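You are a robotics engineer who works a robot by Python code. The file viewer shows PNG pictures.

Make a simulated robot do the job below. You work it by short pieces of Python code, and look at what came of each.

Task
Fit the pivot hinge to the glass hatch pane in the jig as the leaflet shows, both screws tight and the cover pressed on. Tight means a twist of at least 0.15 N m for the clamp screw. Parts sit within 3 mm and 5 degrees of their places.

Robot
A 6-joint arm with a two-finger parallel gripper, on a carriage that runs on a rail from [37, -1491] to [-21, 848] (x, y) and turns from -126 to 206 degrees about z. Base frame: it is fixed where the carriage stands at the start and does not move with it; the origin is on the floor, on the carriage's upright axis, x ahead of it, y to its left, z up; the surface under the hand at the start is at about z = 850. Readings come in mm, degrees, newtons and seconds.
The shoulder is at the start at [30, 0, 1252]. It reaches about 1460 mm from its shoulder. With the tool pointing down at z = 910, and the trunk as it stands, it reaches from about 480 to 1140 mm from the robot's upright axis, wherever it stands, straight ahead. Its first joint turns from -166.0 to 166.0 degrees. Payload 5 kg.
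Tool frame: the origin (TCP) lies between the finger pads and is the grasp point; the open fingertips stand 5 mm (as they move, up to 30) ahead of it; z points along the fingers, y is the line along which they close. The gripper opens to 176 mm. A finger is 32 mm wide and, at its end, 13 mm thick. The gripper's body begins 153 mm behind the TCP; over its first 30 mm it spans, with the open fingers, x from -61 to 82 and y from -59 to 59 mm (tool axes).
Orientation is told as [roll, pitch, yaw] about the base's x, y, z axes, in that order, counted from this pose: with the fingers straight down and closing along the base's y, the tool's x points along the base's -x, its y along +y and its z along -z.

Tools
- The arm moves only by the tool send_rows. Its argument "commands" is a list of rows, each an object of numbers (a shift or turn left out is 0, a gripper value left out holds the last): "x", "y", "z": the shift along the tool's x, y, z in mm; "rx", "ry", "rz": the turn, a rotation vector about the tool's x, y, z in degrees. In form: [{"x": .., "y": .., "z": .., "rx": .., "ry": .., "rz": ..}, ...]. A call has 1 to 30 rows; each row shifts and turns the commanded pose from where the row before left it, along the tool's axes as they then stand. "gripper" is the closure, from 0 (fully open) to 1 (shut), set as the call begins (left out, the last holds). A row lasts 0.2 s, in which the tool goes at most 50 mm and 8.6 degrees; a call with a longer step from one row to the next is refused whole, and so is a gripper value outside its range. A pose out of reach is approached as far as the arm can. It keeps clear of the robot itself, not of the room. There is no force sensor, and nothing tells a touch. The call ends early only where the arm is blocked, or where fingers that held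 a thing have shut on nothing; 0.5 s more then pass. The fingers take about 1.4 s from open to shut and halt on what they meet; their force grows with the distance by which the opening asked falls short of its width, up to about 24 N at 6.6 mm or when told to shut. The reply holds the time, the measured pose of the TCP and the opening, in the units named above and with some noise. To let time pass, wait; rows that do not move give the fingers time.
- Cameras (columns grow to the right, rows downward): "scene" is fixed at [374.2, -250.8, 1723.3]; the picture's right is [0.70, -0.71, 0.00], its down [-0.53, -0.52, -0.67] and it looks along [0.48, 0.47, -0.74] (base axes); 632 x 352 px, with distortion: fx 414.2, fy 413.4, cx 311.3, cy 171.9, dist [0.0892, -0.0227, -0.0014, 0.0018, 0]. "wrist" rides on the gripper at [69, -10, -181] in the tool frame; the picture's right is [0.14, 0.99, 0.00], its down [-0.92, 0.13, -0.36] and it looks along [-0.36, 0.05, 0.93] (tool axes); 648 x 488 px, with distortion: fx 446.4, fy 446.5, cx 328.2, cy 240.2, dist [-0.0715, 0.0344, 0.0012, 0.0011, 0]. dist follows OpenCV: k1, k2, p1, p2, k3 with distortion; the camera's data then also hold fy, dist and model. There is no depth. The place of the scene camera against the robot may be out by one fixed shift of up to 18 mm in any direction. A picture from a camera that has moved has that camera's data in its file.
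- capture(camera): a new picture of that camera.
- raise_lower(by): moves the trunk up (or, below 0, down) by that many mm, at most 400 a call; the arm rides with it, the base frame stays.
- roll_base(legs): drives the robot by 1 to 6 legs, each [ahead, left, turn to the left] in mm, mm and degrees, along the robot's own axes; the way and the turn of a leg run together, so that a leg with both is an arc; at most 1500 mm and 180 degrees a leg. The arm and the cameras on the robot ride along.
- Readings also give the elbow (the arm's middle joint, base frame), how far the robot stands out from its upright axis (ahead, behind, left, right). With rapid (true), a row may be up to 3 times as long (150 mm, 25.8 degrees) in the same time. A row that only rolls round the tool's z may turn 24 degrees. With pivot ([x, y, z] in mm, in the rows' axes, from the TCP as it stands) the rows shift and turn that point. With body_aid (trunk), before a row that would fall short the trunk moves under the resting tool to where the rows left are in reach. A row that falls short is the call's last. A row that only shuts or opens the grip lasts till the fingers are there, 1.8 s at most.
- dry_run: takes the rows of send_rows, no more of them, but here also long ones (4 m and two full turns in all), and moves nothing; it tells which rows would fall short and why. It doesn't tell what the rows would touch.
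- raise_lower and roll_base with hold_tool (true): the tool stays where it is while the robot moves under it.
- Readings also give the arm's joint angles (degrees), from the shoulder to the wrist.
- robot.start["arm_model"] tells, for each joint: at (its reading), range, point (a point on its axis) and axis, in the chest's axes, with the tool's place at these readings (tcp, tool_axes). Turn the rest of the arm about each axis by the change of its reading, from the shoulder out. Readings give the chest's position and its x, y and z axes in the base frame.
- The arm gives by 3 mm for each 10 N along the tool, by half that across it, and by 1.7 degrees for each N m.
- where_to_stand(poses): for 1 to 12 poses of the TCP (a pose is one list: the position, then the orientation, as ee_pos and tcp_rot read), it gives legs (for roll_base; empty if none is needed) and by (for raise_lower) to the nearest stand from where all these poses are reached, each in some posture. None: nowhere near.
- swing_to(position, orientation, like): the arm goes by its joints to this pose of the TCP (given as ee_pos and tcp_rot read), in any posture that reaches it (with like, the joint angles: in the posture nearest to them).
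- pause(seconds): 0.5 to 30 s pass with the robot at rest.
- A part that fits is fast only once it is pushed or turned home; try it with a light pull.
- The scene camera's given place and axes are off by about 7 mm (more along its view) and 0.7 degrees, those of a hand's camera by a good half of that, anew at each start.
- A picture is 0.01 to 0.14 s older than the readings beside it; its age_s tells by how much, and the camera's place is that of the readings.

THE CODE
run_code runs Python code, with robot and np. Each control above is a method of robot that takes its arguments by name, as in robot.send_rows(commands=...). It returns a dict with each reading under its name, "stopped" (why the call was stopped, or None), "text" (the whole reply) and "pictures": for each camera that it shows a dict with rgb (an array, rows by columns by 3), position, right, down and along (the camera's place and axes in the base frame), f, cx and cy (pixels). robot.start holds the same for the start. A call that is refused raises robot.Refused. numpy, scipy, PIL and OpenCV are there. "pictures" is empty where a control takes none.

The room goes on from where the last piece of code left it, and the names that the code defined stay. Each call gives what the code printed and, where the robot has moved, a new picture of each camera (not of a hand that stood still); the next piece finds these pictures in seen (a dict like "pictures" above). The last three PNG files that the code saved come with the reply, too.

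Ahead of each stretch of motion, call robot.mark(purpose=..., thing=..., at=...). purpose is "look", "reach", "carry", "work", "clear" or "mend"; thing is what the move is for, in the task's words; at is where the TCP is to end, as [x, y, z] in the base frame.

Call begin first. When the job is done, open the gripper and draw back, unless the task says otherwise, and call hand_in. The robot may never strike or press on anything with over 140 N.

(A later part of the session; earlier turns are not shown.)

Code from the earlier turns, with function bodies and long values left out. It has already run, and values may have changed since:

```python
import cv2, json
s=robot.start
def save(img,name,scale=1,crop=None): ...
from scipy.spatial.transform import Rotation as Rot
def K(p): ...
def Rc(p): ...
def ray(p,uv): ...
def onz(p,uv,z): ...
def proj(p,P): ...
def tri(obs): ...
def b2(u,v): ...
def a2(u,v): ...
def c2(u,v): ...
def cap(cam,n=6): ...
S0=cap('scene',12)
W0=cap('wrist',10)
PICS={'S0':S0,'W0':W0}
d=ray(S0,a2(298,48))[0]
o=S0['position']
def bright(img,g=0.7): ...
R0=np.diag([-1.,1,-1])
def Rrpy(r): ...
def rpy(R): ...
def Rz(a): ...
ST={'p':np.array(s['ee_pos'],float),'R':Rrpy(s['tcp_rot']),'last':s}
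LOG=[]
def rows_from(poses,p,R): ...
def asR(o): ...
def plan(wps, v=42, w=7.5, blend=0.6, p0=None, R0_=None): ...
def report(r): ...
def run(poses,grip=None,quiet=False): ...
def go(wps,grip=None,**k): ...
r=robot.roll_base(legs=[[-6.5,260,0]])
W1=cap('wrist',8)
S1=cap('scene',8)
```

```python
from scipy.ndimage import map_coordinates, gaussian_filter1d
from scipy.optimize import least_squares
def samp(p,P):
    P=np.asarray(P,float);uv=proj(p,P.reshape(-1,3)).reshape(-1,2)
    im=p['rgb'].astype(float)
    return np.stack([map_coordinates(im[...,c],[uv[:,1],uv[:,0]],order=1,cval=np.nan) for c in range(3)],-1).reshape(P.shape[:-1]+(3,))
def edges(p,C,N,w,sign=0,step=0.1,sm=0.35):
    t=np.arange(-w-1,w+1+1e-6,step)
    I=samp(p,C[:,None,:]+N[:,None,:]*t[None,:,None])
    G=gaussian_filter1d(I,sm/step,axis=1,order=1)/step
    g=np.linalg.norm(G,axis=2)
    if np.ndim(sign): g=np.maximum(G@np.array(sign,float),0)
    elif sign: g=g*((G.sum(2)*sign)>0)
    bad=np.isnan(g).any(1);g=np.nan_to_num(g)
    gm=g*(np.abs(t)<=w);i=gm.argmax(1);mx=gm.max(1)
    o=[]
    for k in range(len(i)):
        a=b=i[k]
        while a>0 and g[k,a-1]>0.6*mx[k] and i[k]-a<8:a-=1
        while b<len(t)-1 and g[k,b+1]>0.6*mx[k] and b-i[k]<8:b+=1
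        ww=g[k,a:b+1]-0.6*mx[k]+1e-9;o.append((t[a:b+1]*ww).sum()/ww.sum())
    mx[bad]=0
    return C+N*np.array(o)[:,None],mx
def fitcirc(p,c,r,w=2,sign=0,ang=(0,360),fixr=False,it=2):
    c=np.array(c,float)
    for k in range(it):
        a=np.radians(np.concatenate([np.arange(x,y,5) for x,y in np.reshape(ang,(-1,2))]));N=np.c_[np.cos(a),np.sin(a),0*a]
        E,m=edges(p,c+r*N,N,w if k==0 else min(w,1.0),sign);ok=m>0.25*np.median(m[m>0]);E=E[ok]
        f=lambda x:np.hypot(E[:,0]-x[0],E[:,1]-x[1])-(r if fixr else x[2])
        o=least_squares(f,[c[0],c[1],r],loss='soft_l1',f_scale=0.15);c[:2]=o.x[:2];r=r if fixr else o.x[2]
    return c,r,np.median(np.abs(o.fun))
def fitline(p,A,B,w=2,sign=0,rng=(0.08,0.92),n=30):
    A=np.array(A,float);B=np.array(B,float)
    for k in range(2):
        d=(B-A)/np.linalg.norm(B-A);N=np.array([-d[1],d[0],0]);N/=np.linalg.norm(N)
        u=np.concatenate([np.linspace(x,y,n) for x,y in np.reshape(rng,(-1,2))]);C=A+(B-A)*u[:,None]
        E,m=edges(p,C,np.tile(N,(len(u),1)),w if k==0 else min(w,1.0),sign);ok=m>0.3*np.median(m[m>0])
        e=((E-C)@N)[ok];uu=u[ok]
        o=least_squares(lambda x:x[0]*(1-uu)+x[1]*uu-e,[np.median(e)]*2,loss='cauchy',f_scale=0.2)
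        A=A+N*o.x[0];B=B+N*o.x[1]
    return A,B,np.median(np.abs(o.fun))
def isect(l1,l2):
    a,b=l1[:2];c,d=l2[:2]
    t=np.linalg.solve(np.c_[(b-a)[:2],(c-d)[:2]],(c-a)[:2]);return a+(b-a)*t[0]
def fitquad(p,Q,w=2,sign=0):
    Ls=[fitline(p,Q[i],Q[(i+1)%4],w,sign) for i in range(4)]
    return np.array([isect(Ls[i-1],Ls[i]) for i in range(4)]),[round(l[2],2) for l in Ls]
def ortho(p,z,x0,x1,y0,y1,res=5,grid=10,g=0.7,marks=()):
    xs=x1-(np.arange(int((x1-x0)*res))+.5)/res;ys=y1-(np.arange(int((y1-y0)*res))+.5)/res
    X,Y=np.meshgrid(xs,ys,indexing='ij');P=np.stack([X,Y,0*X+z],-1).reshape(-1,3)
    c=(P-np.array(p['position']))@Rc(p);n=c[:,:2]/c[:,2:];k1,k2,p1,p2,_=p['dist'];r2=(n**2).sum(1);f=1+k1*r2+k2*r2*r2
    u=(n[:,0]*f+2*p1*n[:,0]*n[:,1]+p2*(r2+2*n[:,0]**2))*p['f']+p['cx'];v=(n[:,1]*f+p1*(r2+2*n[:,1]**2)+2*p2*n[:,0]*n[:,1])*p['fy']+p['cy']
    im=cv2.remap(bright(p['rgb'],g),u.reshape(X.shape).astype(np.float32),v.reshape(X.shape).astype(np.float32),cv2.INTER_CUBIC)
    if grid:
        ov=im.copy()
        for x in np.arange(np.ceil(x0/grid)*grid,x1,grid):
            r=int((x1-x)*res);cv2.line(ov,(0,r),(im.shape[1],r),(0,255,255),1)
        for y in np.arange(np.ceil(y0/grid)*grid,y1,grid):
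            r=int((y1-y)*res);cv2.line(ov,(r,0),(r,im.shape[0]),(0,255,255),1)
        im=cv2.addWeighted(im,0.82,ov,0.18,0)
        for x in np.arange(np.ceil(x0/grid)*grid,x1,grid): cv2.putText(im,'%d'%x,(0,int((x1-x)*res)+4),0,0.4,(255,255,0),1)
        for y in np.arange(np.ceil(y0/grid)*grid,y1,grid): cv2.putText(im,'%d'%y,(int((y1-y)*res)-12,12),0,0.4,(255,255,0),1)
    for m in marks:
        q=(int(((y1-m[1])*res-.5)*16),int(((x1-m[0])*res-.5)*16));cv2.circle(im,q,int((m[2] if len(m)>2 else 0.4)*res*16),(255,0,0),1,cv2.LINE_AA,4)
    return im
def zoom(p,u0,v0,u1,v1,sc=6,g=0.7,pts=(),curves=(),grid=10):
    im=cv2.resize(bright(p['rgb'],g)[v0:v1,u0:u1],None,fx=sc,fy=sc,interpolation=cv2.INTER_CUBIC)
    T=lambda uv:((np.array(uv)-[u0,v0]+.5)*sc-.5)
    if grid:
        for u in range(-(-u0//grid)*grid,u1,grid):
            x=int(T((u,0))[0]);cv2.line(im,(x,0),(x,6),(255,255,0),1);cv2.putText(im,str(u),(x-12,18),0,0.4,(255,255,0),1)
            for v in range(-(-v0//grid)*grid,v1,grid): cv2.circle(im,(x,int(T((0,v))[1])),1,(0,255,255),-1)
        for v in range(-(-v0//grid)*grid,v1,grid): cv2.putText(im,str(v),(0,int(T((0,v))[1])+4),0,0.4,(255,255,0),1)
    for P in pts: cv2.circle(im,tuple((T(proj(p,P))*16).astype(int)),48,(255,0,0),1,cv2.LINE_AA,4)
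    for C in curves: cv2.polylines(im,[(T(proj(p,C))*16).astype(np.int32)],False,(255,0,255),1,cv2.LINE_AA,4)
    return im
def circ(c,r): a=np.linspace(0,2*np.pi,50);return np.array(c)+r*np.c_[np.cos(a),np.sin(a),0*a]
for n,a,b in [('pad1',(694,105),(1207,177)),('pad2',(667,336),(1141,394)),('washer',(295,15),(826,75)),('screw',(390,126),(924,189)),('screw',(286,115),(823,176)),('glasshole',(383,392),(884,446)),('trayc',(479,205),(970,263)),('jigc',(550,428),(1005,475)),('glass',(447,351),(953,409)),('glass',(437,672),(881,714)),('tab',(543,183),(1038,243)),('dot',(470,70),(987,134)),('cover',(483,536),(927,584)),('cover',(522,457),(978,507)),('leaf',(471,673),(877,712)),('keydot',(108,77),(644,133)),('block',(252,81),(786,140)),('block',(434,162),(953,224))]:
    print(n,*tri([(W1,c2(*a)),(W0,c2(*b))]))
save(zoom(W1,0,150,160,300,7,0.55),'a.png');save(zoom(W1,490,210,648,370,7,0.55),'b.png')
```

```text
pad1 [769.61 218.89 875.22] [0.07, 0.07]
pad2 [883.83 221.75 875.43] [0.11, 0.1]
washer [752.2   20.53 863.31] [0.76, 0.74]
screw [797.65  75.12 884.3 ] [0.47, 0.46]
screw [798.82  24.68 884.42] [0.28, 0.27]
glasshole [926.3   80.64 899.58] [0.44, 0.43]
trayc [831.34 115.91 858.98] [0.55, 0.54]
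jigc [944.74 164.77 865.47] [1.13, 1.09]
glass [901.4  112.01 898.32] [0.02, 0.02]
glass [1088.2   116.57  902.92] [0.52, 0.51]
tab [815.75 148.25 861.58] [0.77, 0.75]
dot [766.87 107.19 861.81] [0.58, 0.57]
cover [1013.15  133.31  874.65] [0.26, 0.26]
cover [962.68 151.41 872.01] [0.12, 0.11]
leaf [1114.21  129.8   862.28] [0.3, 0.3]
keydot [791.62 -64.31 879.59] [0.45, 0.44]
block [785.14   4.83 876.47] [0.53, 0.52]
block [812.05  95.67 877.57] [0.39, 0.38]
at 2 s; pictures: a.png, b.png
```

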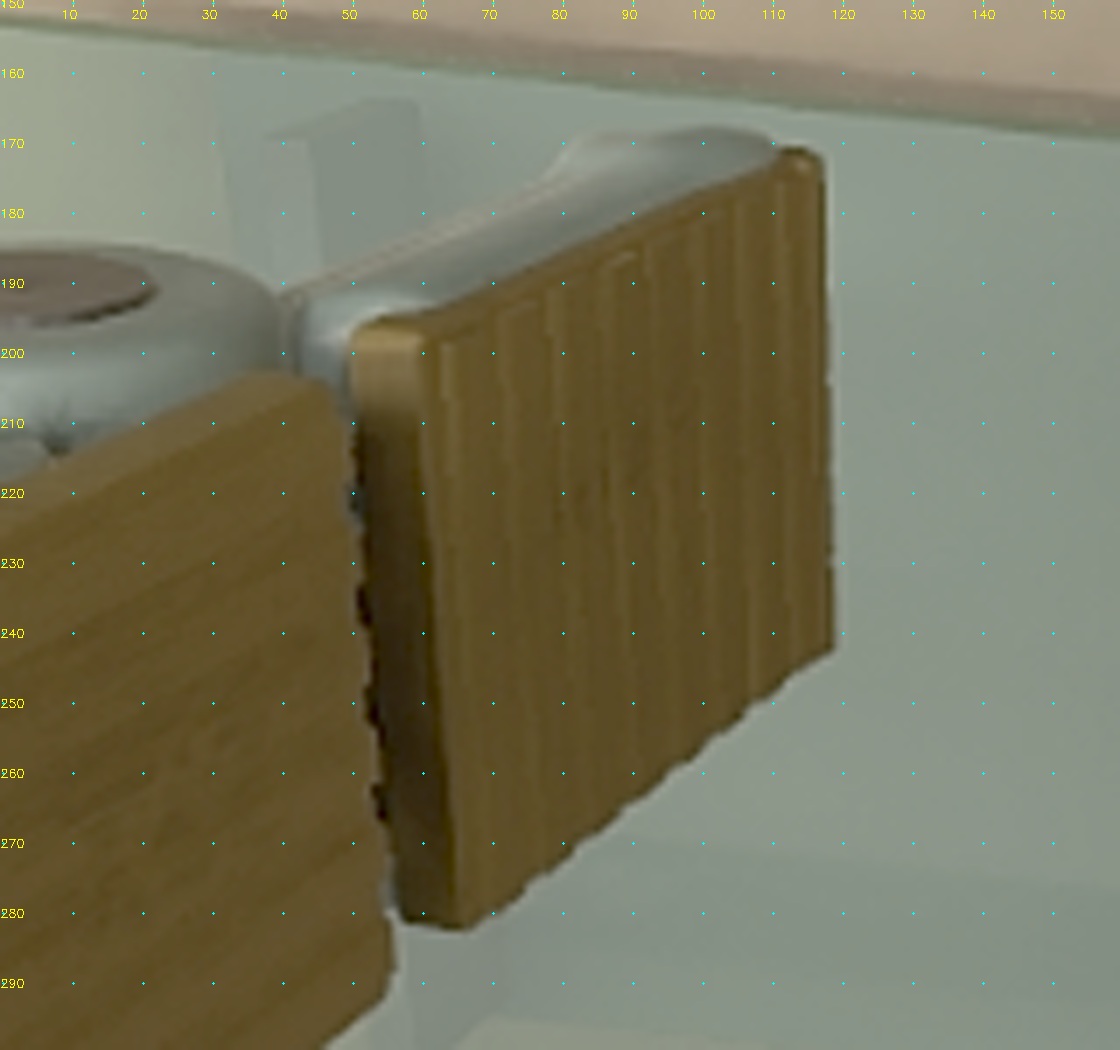

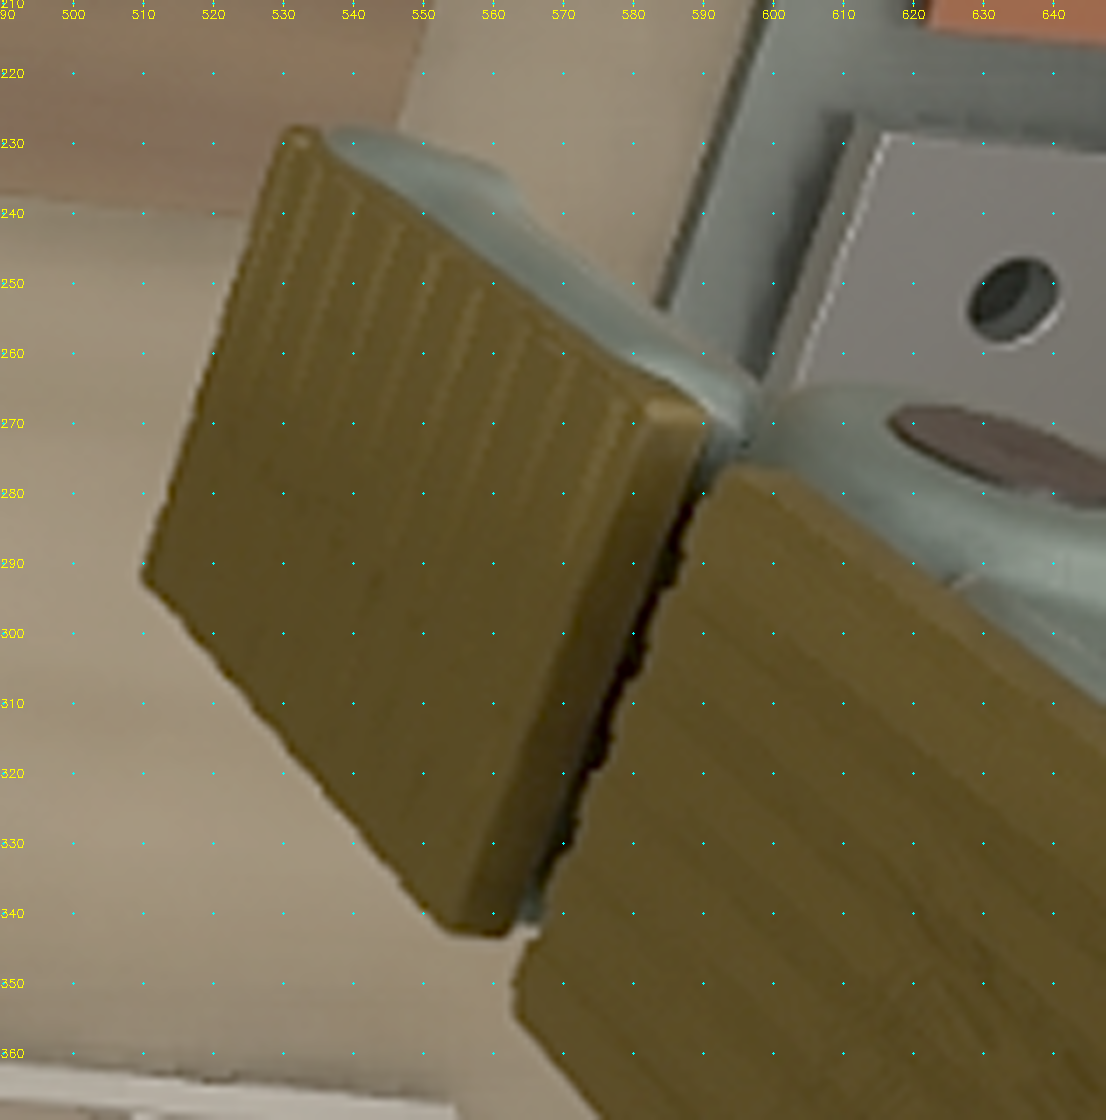

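```python
tN=np.array([69.4,-9.7,-181.0])
al=-tN/np.linalg.norm(tN);ri=np.array([9.7,69.4,0]);ri/=np.linalg.norm(ri);RN=np.c_[ri,np.cross(al,ri),al]
np.set_printoptions(precision=4);print(RN.T);np.set_printoptions(precision=2)
def toolpose(p):
    R=Rc(p)@RN.T; return np.array(p['position'])-R@tN,R
for p in (W0,W1):
    a,R=toolpose(p);print(a,rpy(R))
def mkcam(p,pos,R):
    q=dict(p);q['position']=pos;q['right'],q['down'],q['along']=R.T;return q
TC=mkcam(W1,tN,RN)
def onplane(p,uv,ax,val):
    d=ray(p,uv); o=np.array(p['position'],float)
    return (o+d*((val-o[ax])/d[:,ax])[:,None]).squeeze()
fl=[(117.5,172.5),(119,242.5),(66,282.5),(60,197)];fr=[(530,228),(509.5,292),(553,343),(583,267)]
print(onplane(TC,fl,1,-88.05));print(onplane(TC,fr,1,88.05))
def f(x):
    q=mkcam(W1,tN+x[:3],Rot.from_rotvec(x[3:6],degrees=True).as_matrix()@RN);hw,z1=x[6:8]
    P=[[hw,-88.05,5],[-hw,-88.05,5],[-hw,-88.05,z1],[hw,-88.05,z1],[hw,88.05,5],[-hw,88.05,5],[-hw,88.05,z1],[hw,88.05,z1]]
    return np.r_[(proj(q,P)-np.array(fl+fr)).ravel()/0.7,x[:3]/3,x[3:6]/0.3]
o=least_squares(f,[0,0,0,0,0,0,15,-35]);print(o.x,o.fun)
```

```text
[[ 0.1384  0.9904  0.    ]
 [-0.9236  0.1291 -0.361 ]
 [-0.3576  0.05    0.9326]]
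[ 862.51  -47.86 1158.1 ] [-0.02 -0.    0.01]
[ 857.    213.13 1157.91] [-0.07 -0.02 -0.2 ]
[[ 19.99 -88.05  -7.37]
 [-10.25 -88.05  -7.81]
 [ -8.46 -88.05 -49.12]
 [ 21.44 -88.05 -48.59]]
[[ 16.87  88.05   3.45]
 [-15.37  88.05   3.59]
 [-14.25  88.05 -39.88]
 [ 18.    88.05 -40.53]]
[ -5.56   2.71   6.1    0.02   0.76  -0.08  15.56 -37.03] [-0.64 -1.61 -0.72 -1.84  0.73  1.33  0.63  1.29  0.39 -0.63  1.07 -0.39  0.49  1.07 -1.81  0.01 -1.85  0.9   2.03  0.06  2.55 -0.28]
at 2 s; pictures: none, as the robot has not moved
```

```python
ST['p'],ST['R']=np.array([857.0,213.1,1158.0]),Rrpy([0,0,-0.2])
def snap(name,n=6,scene=False):
    p=cap('wrist',n);p['cmd']=(ST['p'].copy(),ST['R'].copy());p['grip']=ST['last']['grip_width'];PICS[name]=p
    a,R=toolpose(p);print(name,'cam-derived TCP',a,rpy(R),'minus cmd',a-ST['p'],Rot.from_matrix(R@ST['R'].T).as_rotvec(degrees=True))
    if scene: PICS['S'+name]=cap('scene',8)
    return p
robot.mark(purpose='reach',thing='pivot hinge body',at=[700,635,900])
r=go([([785,410,1080],[0,0,42])],grip=0.25)
W2=snap('W2')
r=go([([705,630,1000],[0,0,90])],grip=0.52)
W3=snap('W3',scene=True)
save(bright(W2['rgb']),'a.png',2);save(bright(W3['rgb']),'b.png',2)
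```

```text
t 4.1 cmd [ 785.  410. 1080.] [ 0.  0. 42.] | meas [783.7, 412.9, 1081.4] [0.0, 0.1, 42.1] grip 131.8 J [-11.2, 37.7, 0.0, 101.3, 0.0, 41.2, -30.9]  
W2 cam-derived TCP [ 782.63  413.63 1081.48] [ 0.13  0.11 41.91] minus cmd [-2.37  3.63  1.48] [ 0.02  0.17 -0.09]
t 6.3 cmd [ 705.  630. 1000.] [ 0.  0. 90.] | meas [703.5, 631.4, 1001.8] [-0.2, 0.3, 90.1] grip 84.0 J [-28.6, 42.6, 0.0, 103.6, -0.6, 33.8, -61.2]  
W3 cam-derived TCP [ 703.81  631.88 1000.6 ] [-0.17  0.22 90.11] minus cmd [-1.19  1.88  0.6 ] [-0.22 -0.17  0.11]
at 6 s; pictures: scene, wrist, a.png, b.png
```

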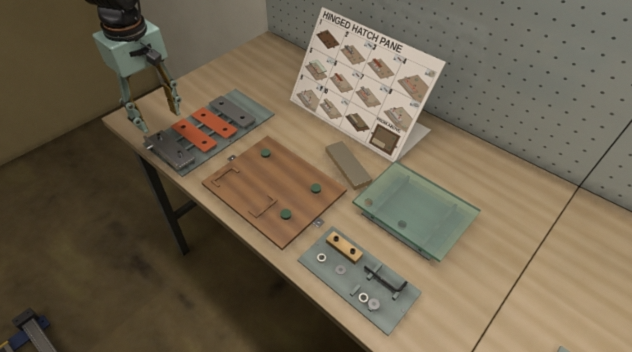

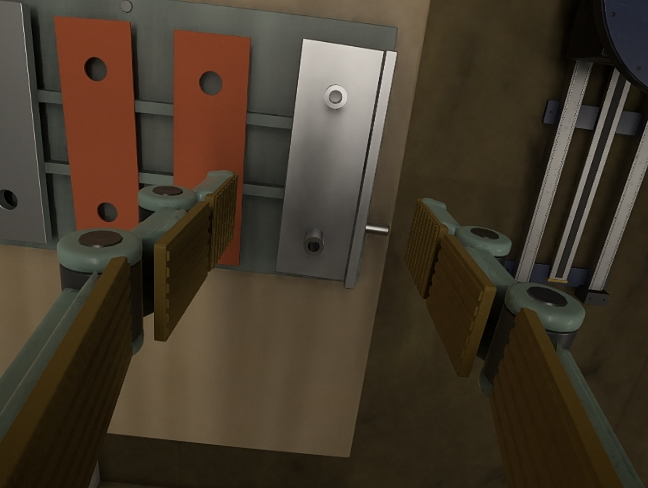

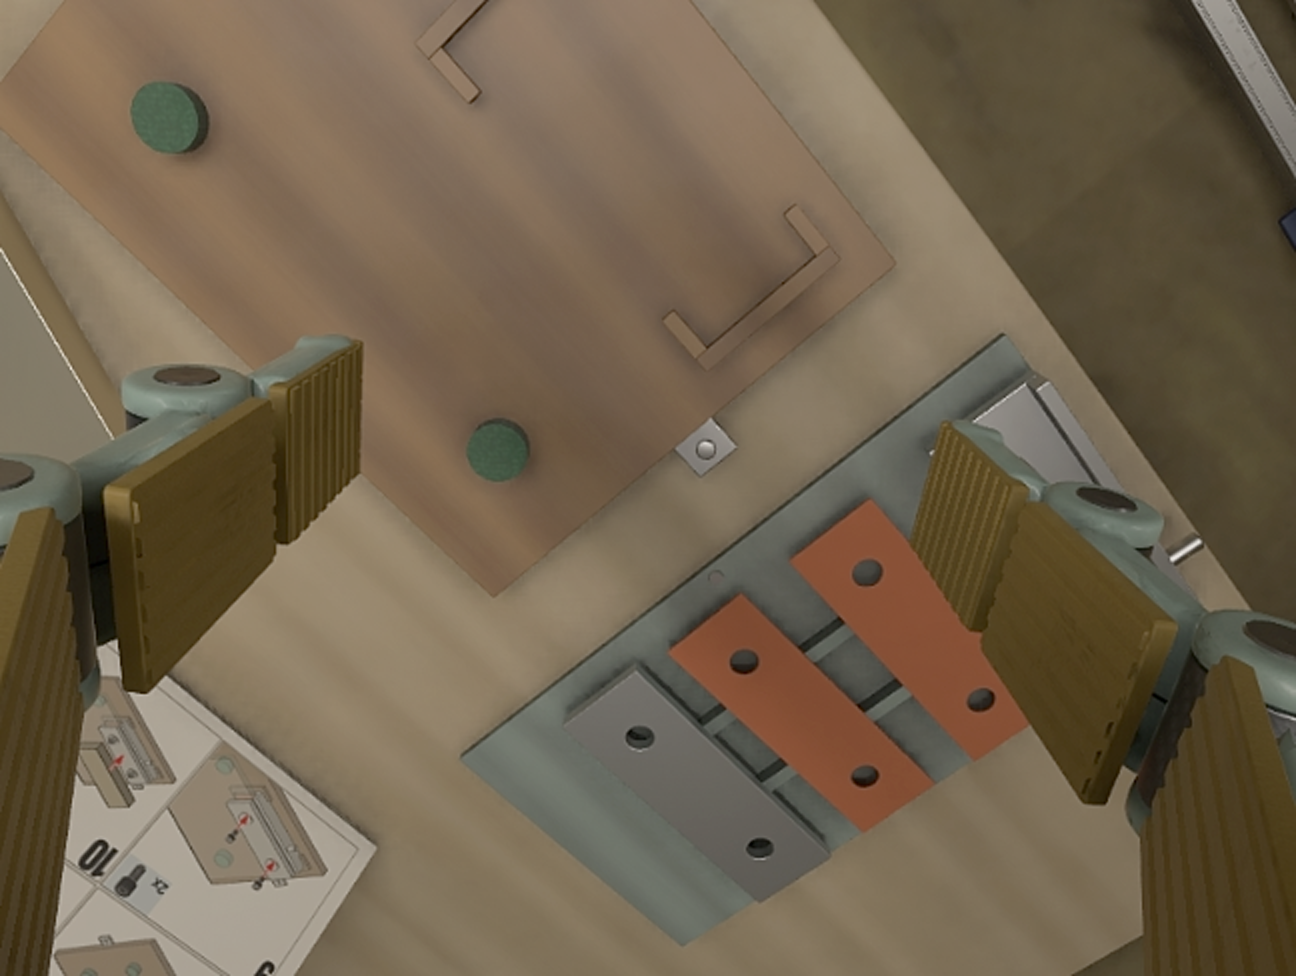

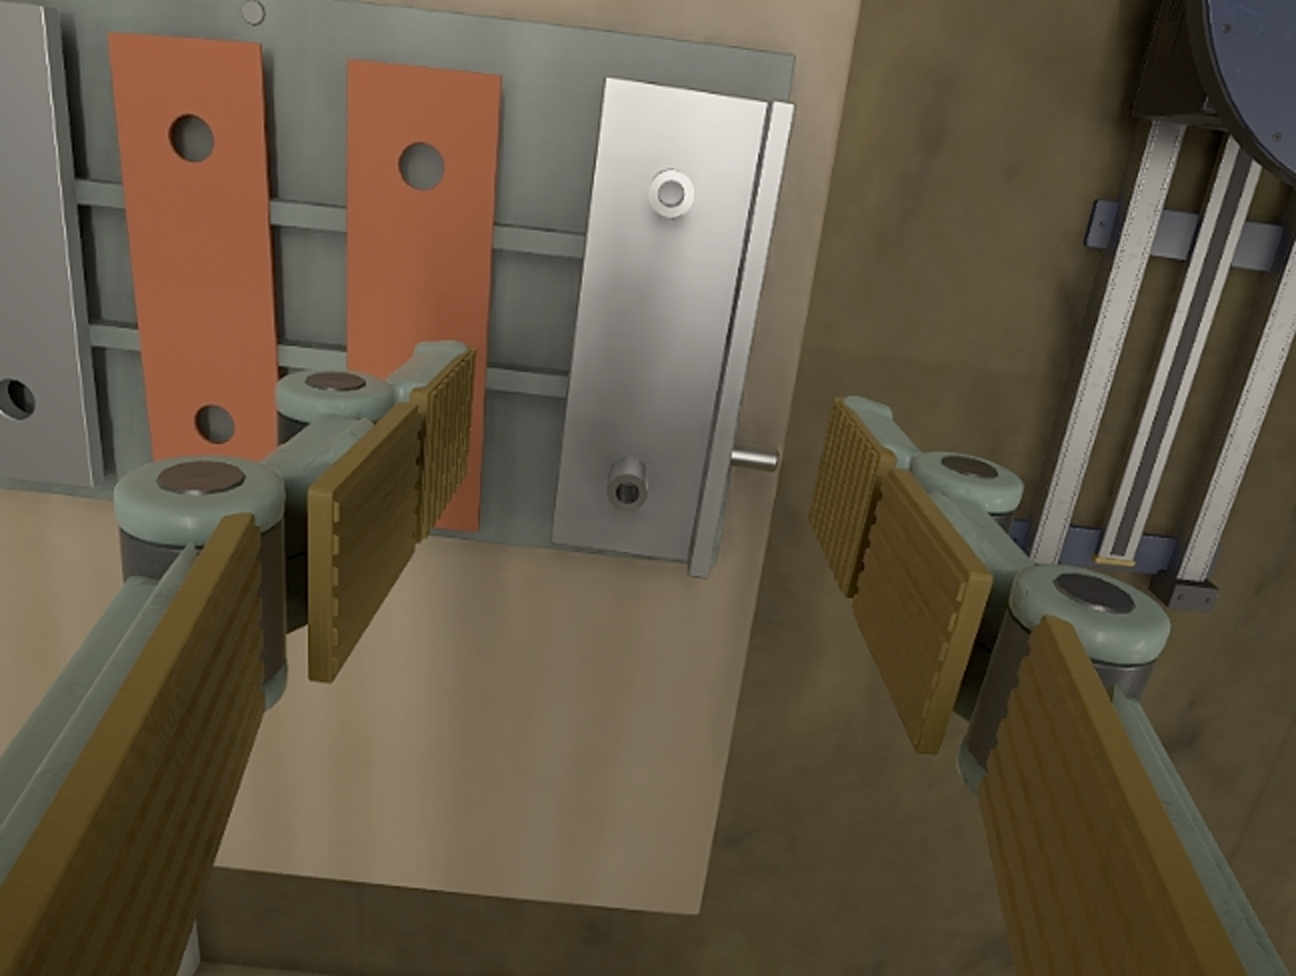

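```python
for l in LOG:
    print(l[0],l[2]['ee_pos'],{c:toolpose(p)[0] for c,p in l[3].items() if c=='wrist'})
OBS={}
def addc(name,pic,uv,z,r,w=2,sign=0,ang=(0,360),cam=None):
    p=cam or PICS[pic];c,rr,e=fitcirc(p,onz(p,uv,z),r,w,sign,ang);o=proj(p,c);OBS[(name,pic)]=o
    print(name,pic,c,'r %.2f e %.2f'%(rr,e),'moved',o-uv)
def addk(name,pic,uv,z,a1,a2,l=30,w=2,cam=None,sign=0):
    p=cam or PICS[pic];c=onz(p,uv,z);Ls=[]
    for a,ll in zip((a1,a2),np.broadcast_to(l,2)):
        d=np.array([np.cos(np.radians(a)),np.sin(np.radians(a)),0]);Ls.append(fitline(p,c,c+d*ll,w,sign,rng=(0.1,1)))
    c=isect(*Ls);o=proj(p,c);OBS[(name,pic)]=o;print(name,pic,c,'e %.2f %.2f'%(Ls[0][2],Ls[1][2]),'moved',o-uv)
ORG=[1,-0.5,-0.5]
for a in [('washerA','W0',(826,75),863,12),('washerA','W1',(295,15),863,12),('dot1','W0',(987,134),861,4),('dot1','W1',(470,70),861,4),
 ('tabR','W0',(1038,243),862,5),('tabR','W1',(543,183),862,5),('tabL','W1',(1166,260),862,5),('tabL','W2',(705,449),862,5),
 ('dot2','W1',(1238,346),861,4),('dot2','W2',(715,577),861,4),('dot2','W3',(253,12),861,4)]:
    addc(a[0],a[1],np.array(c2(*a[2])),a[3],a[4],1.2)
for a in [('g1A','W2',(867,572)),('g1A','W3',(421,166)),('g2A','W2',(744,661)),('g2A','W3',(191,138)),('g2B','W2',(864,775)),('g2B','W3',(214,423))]:
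    addc(a[0],a[1],np.array(c2(*a[2])),872,7.2,1.5,ORG)
for a in [('plA','W1',(1270,505)),('plA','W2',(639,737)),('plB','W2',(760,848)),('plB','W3',(14,399))]:
    addc(a[0],a[1],np.array(c2(*a[2])),876,7.5,1.5,1)
for a in [('g1c1','W2',(869,499),0,90),('g1c1','W3',(501,75),0,90),('g1c2','W2',(790,556),180,90),('g1c2','W3',(348,60),180,90),('g2c1','W2',(743,595),0,90),('g2c1','W3',(262,43),0,90),('g2c2','W2',(669,649),180,90),('g2c2','W3',(110,33),180,90)]:
    addk(a[0],a[1],np.array(c2(*a[2])),872,a[3],a[4],sign=ORG)
addk('g2c1','W1',np.array(c2(1270,341)),872,0,90,(30,12),sign=ORG);addk('g2c2','W1',np.array(c2(1246,428)),872,180,90,(30,25),sign=ORG)
for a in [('jigNL','W1',(1220,13),0,270),('jigNL','W2',(895,263),0,270),('tray2c','W0',(970,263),180,270),('tray2c','W1',(479,205),180,270),('tray1c','W2',(1003,335),0,90),('tray1c','W3',(795,57),0,90)]:
    addk(a[0],a[1],np.array(c2(*a[2])),862,a[3],a[4],20)
save(zoom(W2,50,20,130,100,8),'a.png');save(zoom(W2,310,85,460,250,7),'b.png');save(zoom(W3,260,20,410,300,5),'c.png')
```

```text
[ 785.  410. 1080.] [783.7, 412.9, 1081.4] {}
[ 705.  630. 1000.] [703.5, 631.4, 1001.8] {}
washerA W0 [751.51  20.38 863.  ] r 12.20 e 0.08 moved [-0.19 -0.01]
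washerA W1 [752.28  20.32 863.  ] r 12.12 e 0.12 moved [-0.12 -0.65]
dot1 W0 [766.7  107.63 861.  ] r 3.52 e 0.11 moved [0.05 0.44]
dot1 W1 [767.57 106.89 861.  ] r 3.61 e 0.19 moved [-0.17  0.18]
tabR W0 [815.71 148.43 862.  ] r 4.77 e 0.24 moved [0.16 0.76]
tabR W1 [817.32 148.52 862.  ] r 4.43 e 0.19 moved [0.12 0.86]
tabL W1 [808.93 481.05 862.  ] r 4.70 e 0.15 moved [0.88 0.57]
tabL W2 [809.26 481.77 862.  ] r 4.60 e 0.18 moved [0.18 0.9 ]
dot2 W1 [847.68 536.69 861.  ] r 4.05 e 0.08 moved [0.1  0.11]
dot2 W2 [847.19 536.8  861.  ] r 3.63 e 0.22 moved [ 0.26 -0.89]
dot2 W3 [851.86 539.81 861.  ] r 3.28 e 0.07 moved [-0.52 -0.22]
g1A W2 [786.58 578.91 872.  ] r 7.40 e 0.08 moved [-0.01  0.26]
g1A W3 [790.41 580.84 872.  ] r 7.53 e 0.02 moved [0.09 0.02]
g2A W2 [864.01 579.58 872.  ] r 7.34 e 0.08 moved [-0.18  0.17]
g2A W3 [867.67 581.6  872.  ] r 7.48 e 0.01 moved [0.07 0.06]
g2B W2 [858.68 679.57 872.  ] r 7.25 e 0.11 moved [0.27 0.33]
g2B W3 [862.35 681.27 872.  ] r 7.42 e 0.04 moved [0.19 0.46]
plA W1 [932.17 578.49 876.  ] r 7.46 e 0.15 moved [-0.55  0.17]
plA W2 [933.06 578.67 876.  ] r 7.52 e 0.08 moved [0.28 0.08]
plB W2 [930.89 679.28 876.  ] r 7.42 e 0.17 moved [-0.1  -0.13]
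plB W3 [934.94 680.3  876.  ] r 7.55 e 0.08 moved [ 0.18 -0.01]
g1c1 W2 [763.13 547.12 872.  ] e 0.08 0.09 moved [-0.14 -0.47]
g1c1 W3 [775.16 549.53 872.  ] e 0.02 0.41 moved [-13.43  -1.6 ]
numpy/_core/fromnumeric.py:3860: RuntimeWarning: Mean of empty slice.
  return _methods._mean(a, axis=axis, dtype=dtype,
numpy/_core/_methods.py:144: RuntimeWarning: invalid value encountered in scalar divide
  ret = ret.dtype.type(ret / rcount)
Traceback (most recent call last):
  File "code10", line 23, in <module>
    addk(a[0],a[1],np.array(c2(*a[2])),872,a[3],a[4],sign=ORG)
    ~~~~^^^^^^^^^^^^^^^^^^^^^^^^^^^^^^^^^^^^^^^^^^^^^^^^^^^^^^
  File "code10", line 11, in addk
    d=np.array([np.cos(np.radians(a)),np.sin(np.radians(a)),0]);Ls.append(fitline(p,c,c+d*ll,w,sign,rng=(0.1,1)))
                                                                          ~~~~~~~^^^^^^^^^^^^^^^^^^^^^^^^^^^^^^^
  File "code7", line 40, in fitline
    o=least_squares(lambda x:x[0]*(1-uu)+x[1]*uu-e,[np.median(e)]*2,loss='cauchy',f_scale=0.2)
ValueError: Initial guess is outside of provided bounds
at 6 s; pictures: none, as the robot has not moved
```

```python
def addk(name,pic,uv,z,a1,a2,l=30,w=2,cam=None,sign=0):
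    p=cam or PICS[pic];c=onz(p,uv,z);Ls=[]
    D=[np.array([np.cos(np.radians(a)),np.sin(np.radians(a)),0]) for a in (a1,a2)]
    for i,ll in enumerate(np.broadcast_to(l,2)):
        d=D[i];sg=np.sign(np.array([-d[1],d[0],0])@D[1-i])
        Ls.append(fitline(p,c,c+d*ll,w,np.array(sign)*sg,rng=(0.1,1)))
    c=isect(*Ls);o=proj(p,c);OBS[(name,pic)]=o;print(name,pic,c,'e %.2f %.2f'%(Ls[0][2],Ls[1][2]),'moved',o-uv)
for a in [('g1c1','W2',(869,499),0,90),('g1c1','W3',(501,75),0,90),('g1c2','W2',(790,556),180,90),('g1c2','W3',(348,60),180,90),('g2c1','W2',(743,595),3,93),('g2c1','W3',(262,43),3,93),('g2c2','W2',(669,649),183,93),('g2c2','W3',(110,33),183,93)]:
    addk(a[0],a[1],np.array(c2(*a[2])),872,a[3],a[4],sign=ORG)
addk('g2c2','W1',np.array(c2(1246,428)),872,183,93,(30,22),sign=ORG)
for a in [('jigNL','W1',(1220,13),0,270),('jigNL','W2',(895,263),0,270),('tray2c','W0',(970,263),180,270),('tray2c','W1',(479,205),180,270),('tray1c','W2',(1003,335),0,90),('tray1c','W3',(795,57),0,90)]:
    addk(a[0],a[1],np.array(c2(*a[2])),862,a[3],a[4],15)
save(zoom(W2,50,20,130,100,8),'a.png');save(zoom(W2,310,85,460,250,7),'b.png');save(zoom(W3,260,20,410,300,5),'c.png')
```

```text
g1c1 W2 [762.48 547.11 872.  ] e 0.08 0.04 moved [ 0.41 -0.89]
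g1c1 W3 [766.43 549.3  872.  ] e 0.02 0.01 moved [ 0.08 -0.1 ]
g1c2 W2 [812.36 548.42 872.  ] e 0.09 0.04 moved [-1.14  2.23]
g1c2 W3 [816.27 550.68 872.  ] e 0.03 0.04 moved [-0.49 -0.84]
g2c1 W2 [840.56 547.09 872.  ] e 0.07 0.07 moved [-1.26 -1.55]
g2c1 W3 [844.29 549.42 872.  ] e 0.03 0.03 moved [-0.67 -0.19]
g2c2 W2 [890.68 549.77 872.  ] e 0.08 0.06 moved [-1.47  1.53]
g2c2 W3 [894.29 552.19 872.  ] e 0.03 0.03 moved [-1.64 -0.79]
g2c2 W1 [890.25 548.92 872.  ] e 0.13 0.14 moved [-1.31 -0.18]
jigNL W1 [688.82 469.01 862.  ] e 0.12 0.11 moved [ 1.61 -0.78]
jigNL W2 [688.51 468.76 862.  ] e 0.11 0.05 moved [1.55 0.48]
tray2c W0 [830.17 115.47 862.  ] e 0.17 0.15 moved [ 0.71 -0.26]
tray2c W1 [831.19 115.45 862.  ] e 0.05 0.16 moved [-0.94 -0.55]
tray1c W2 [667.77 527.31 862.  ] e 0.38 0.07 moved [ 2.41 -0.2 ]
tray1c W3 [672.37 528.46 862.  ] e 0.17 0.30 moved [ 0.98 -2.34]
at 6 s; pictures: a.png, b.png, c.png
```

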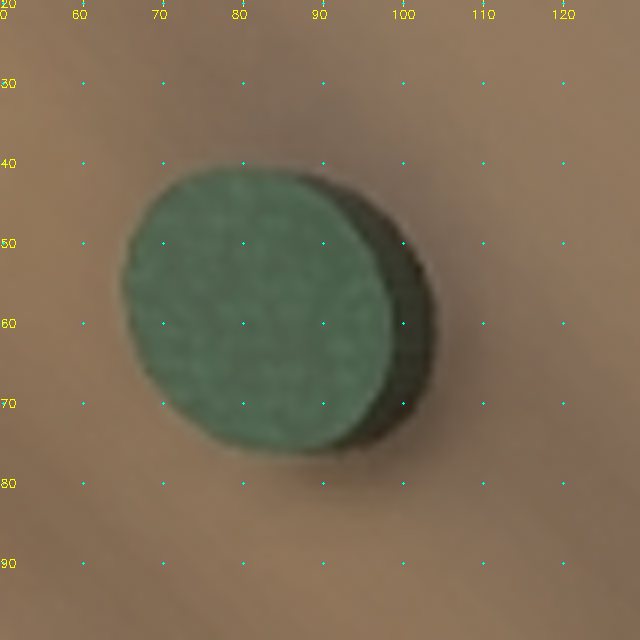

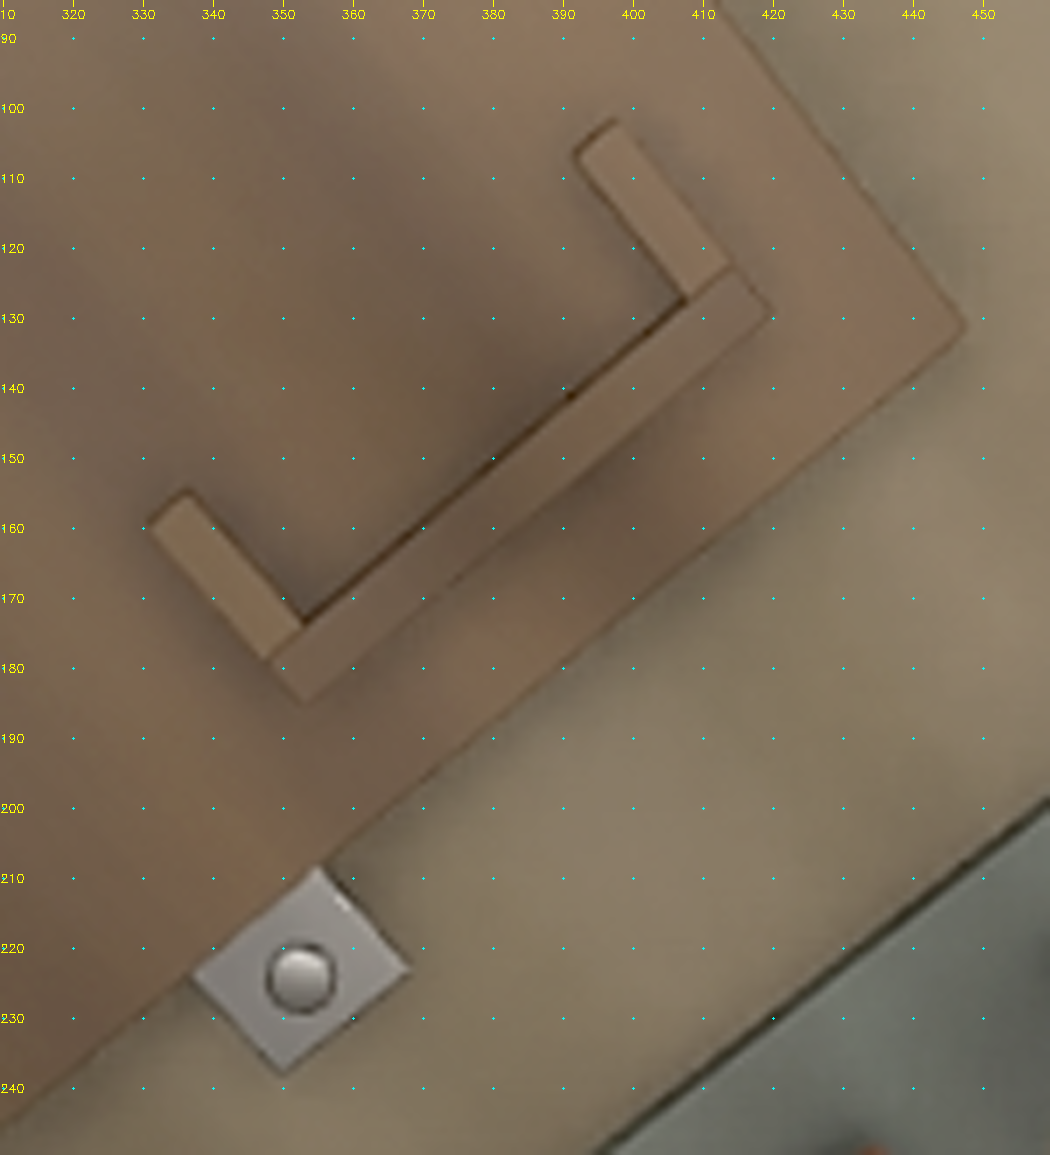

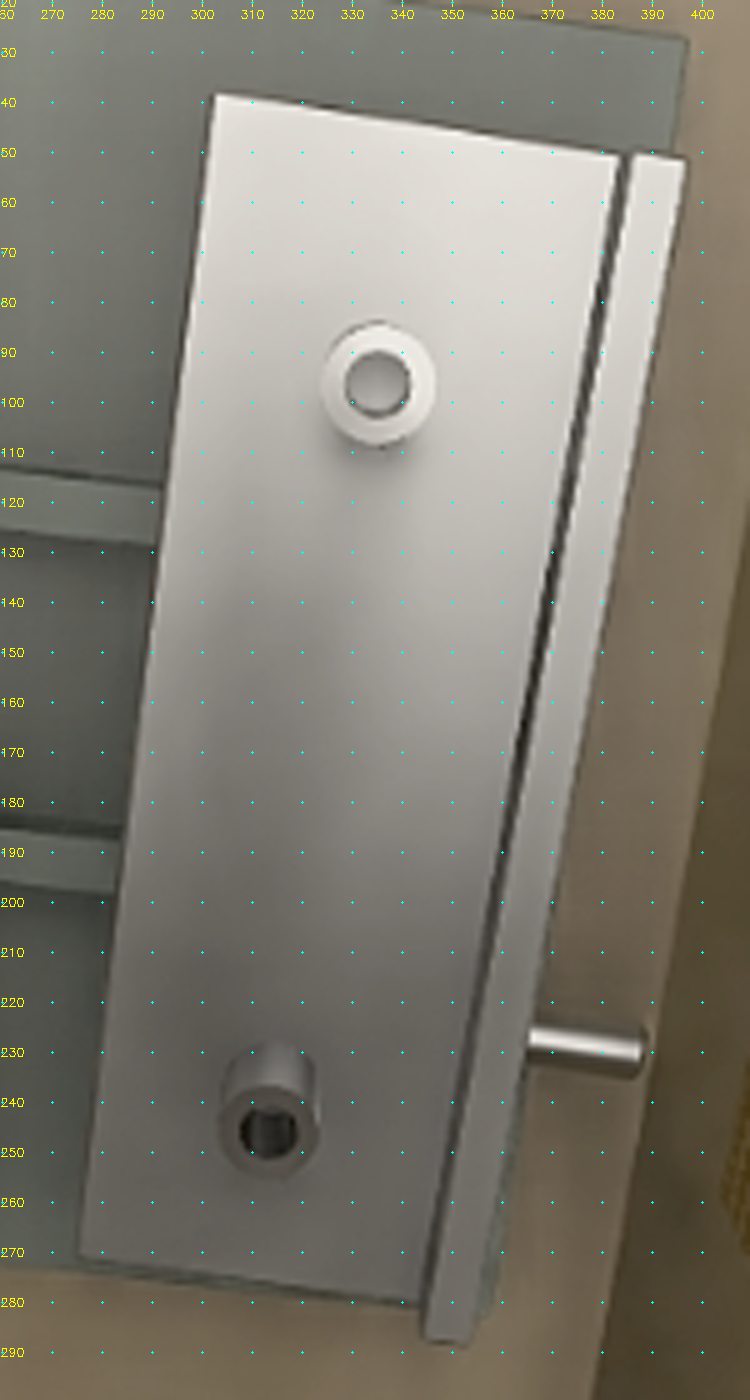

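```python
for a in [('pad1','W0',(1209,176)),('pad1','W1',(694,105)),('pad2','W0',(1142,394)),('pad2','W1',(667,338)),('pad2','W2',(163,117)),('pad3','W1',(1026,379)),('pad3','W2',(497,451))]:
    addc(a[0],a[1],np.array(c2(*a[2])),875,14,1.5,[1,-1.3,0])
del OBS[('tray1c','W2')],OBS[('tray1c','W3')]
save(np.hstack([zoom(W3,180,160,260,290,8,0.55),zoom(W3,390,185,470,315,8,0.55)]),'a.png')
save(np.hstack([zoom(W2,115,160,195,290,8,0.55),zoom(W2,445,195,525,325,8,0.55)]),'b.png')
save(zoom(PICS['SW3'],110,60,210,180,9),'c.png')
```

```text
pad1 W0 [769.22 220.18 875.  ] r 13.81 e 0.22 moved [0.17 0.37]
pad1 W1 [770.24 219.13 875.  ] r 13.27 e 0.19 moved [0.14 0.65]
pad2 W0 [884.11 222.64 875.  ] r 13.74 e 0.24 moved [-0.04  0.35]
pad2 W1 [885.06 221.48 875.  ] r 13.88 e 0.21 moved [-0.41 -0.08]
pad2 W2 [885.13 220.8  875.  ] r 13.84 e 0.09 moved [0.64 0.21]
pad3 W1 [880.51 416.66 875.  ] r 13.80 e 0.24 moved [-0.11  0.28]
pad3 W2 [880.87 416.43 875.  ] r 13.91 e 0.18 moved [-0.16  0.77]
at 6 s; pictures: a.png, b.png, c.png
```

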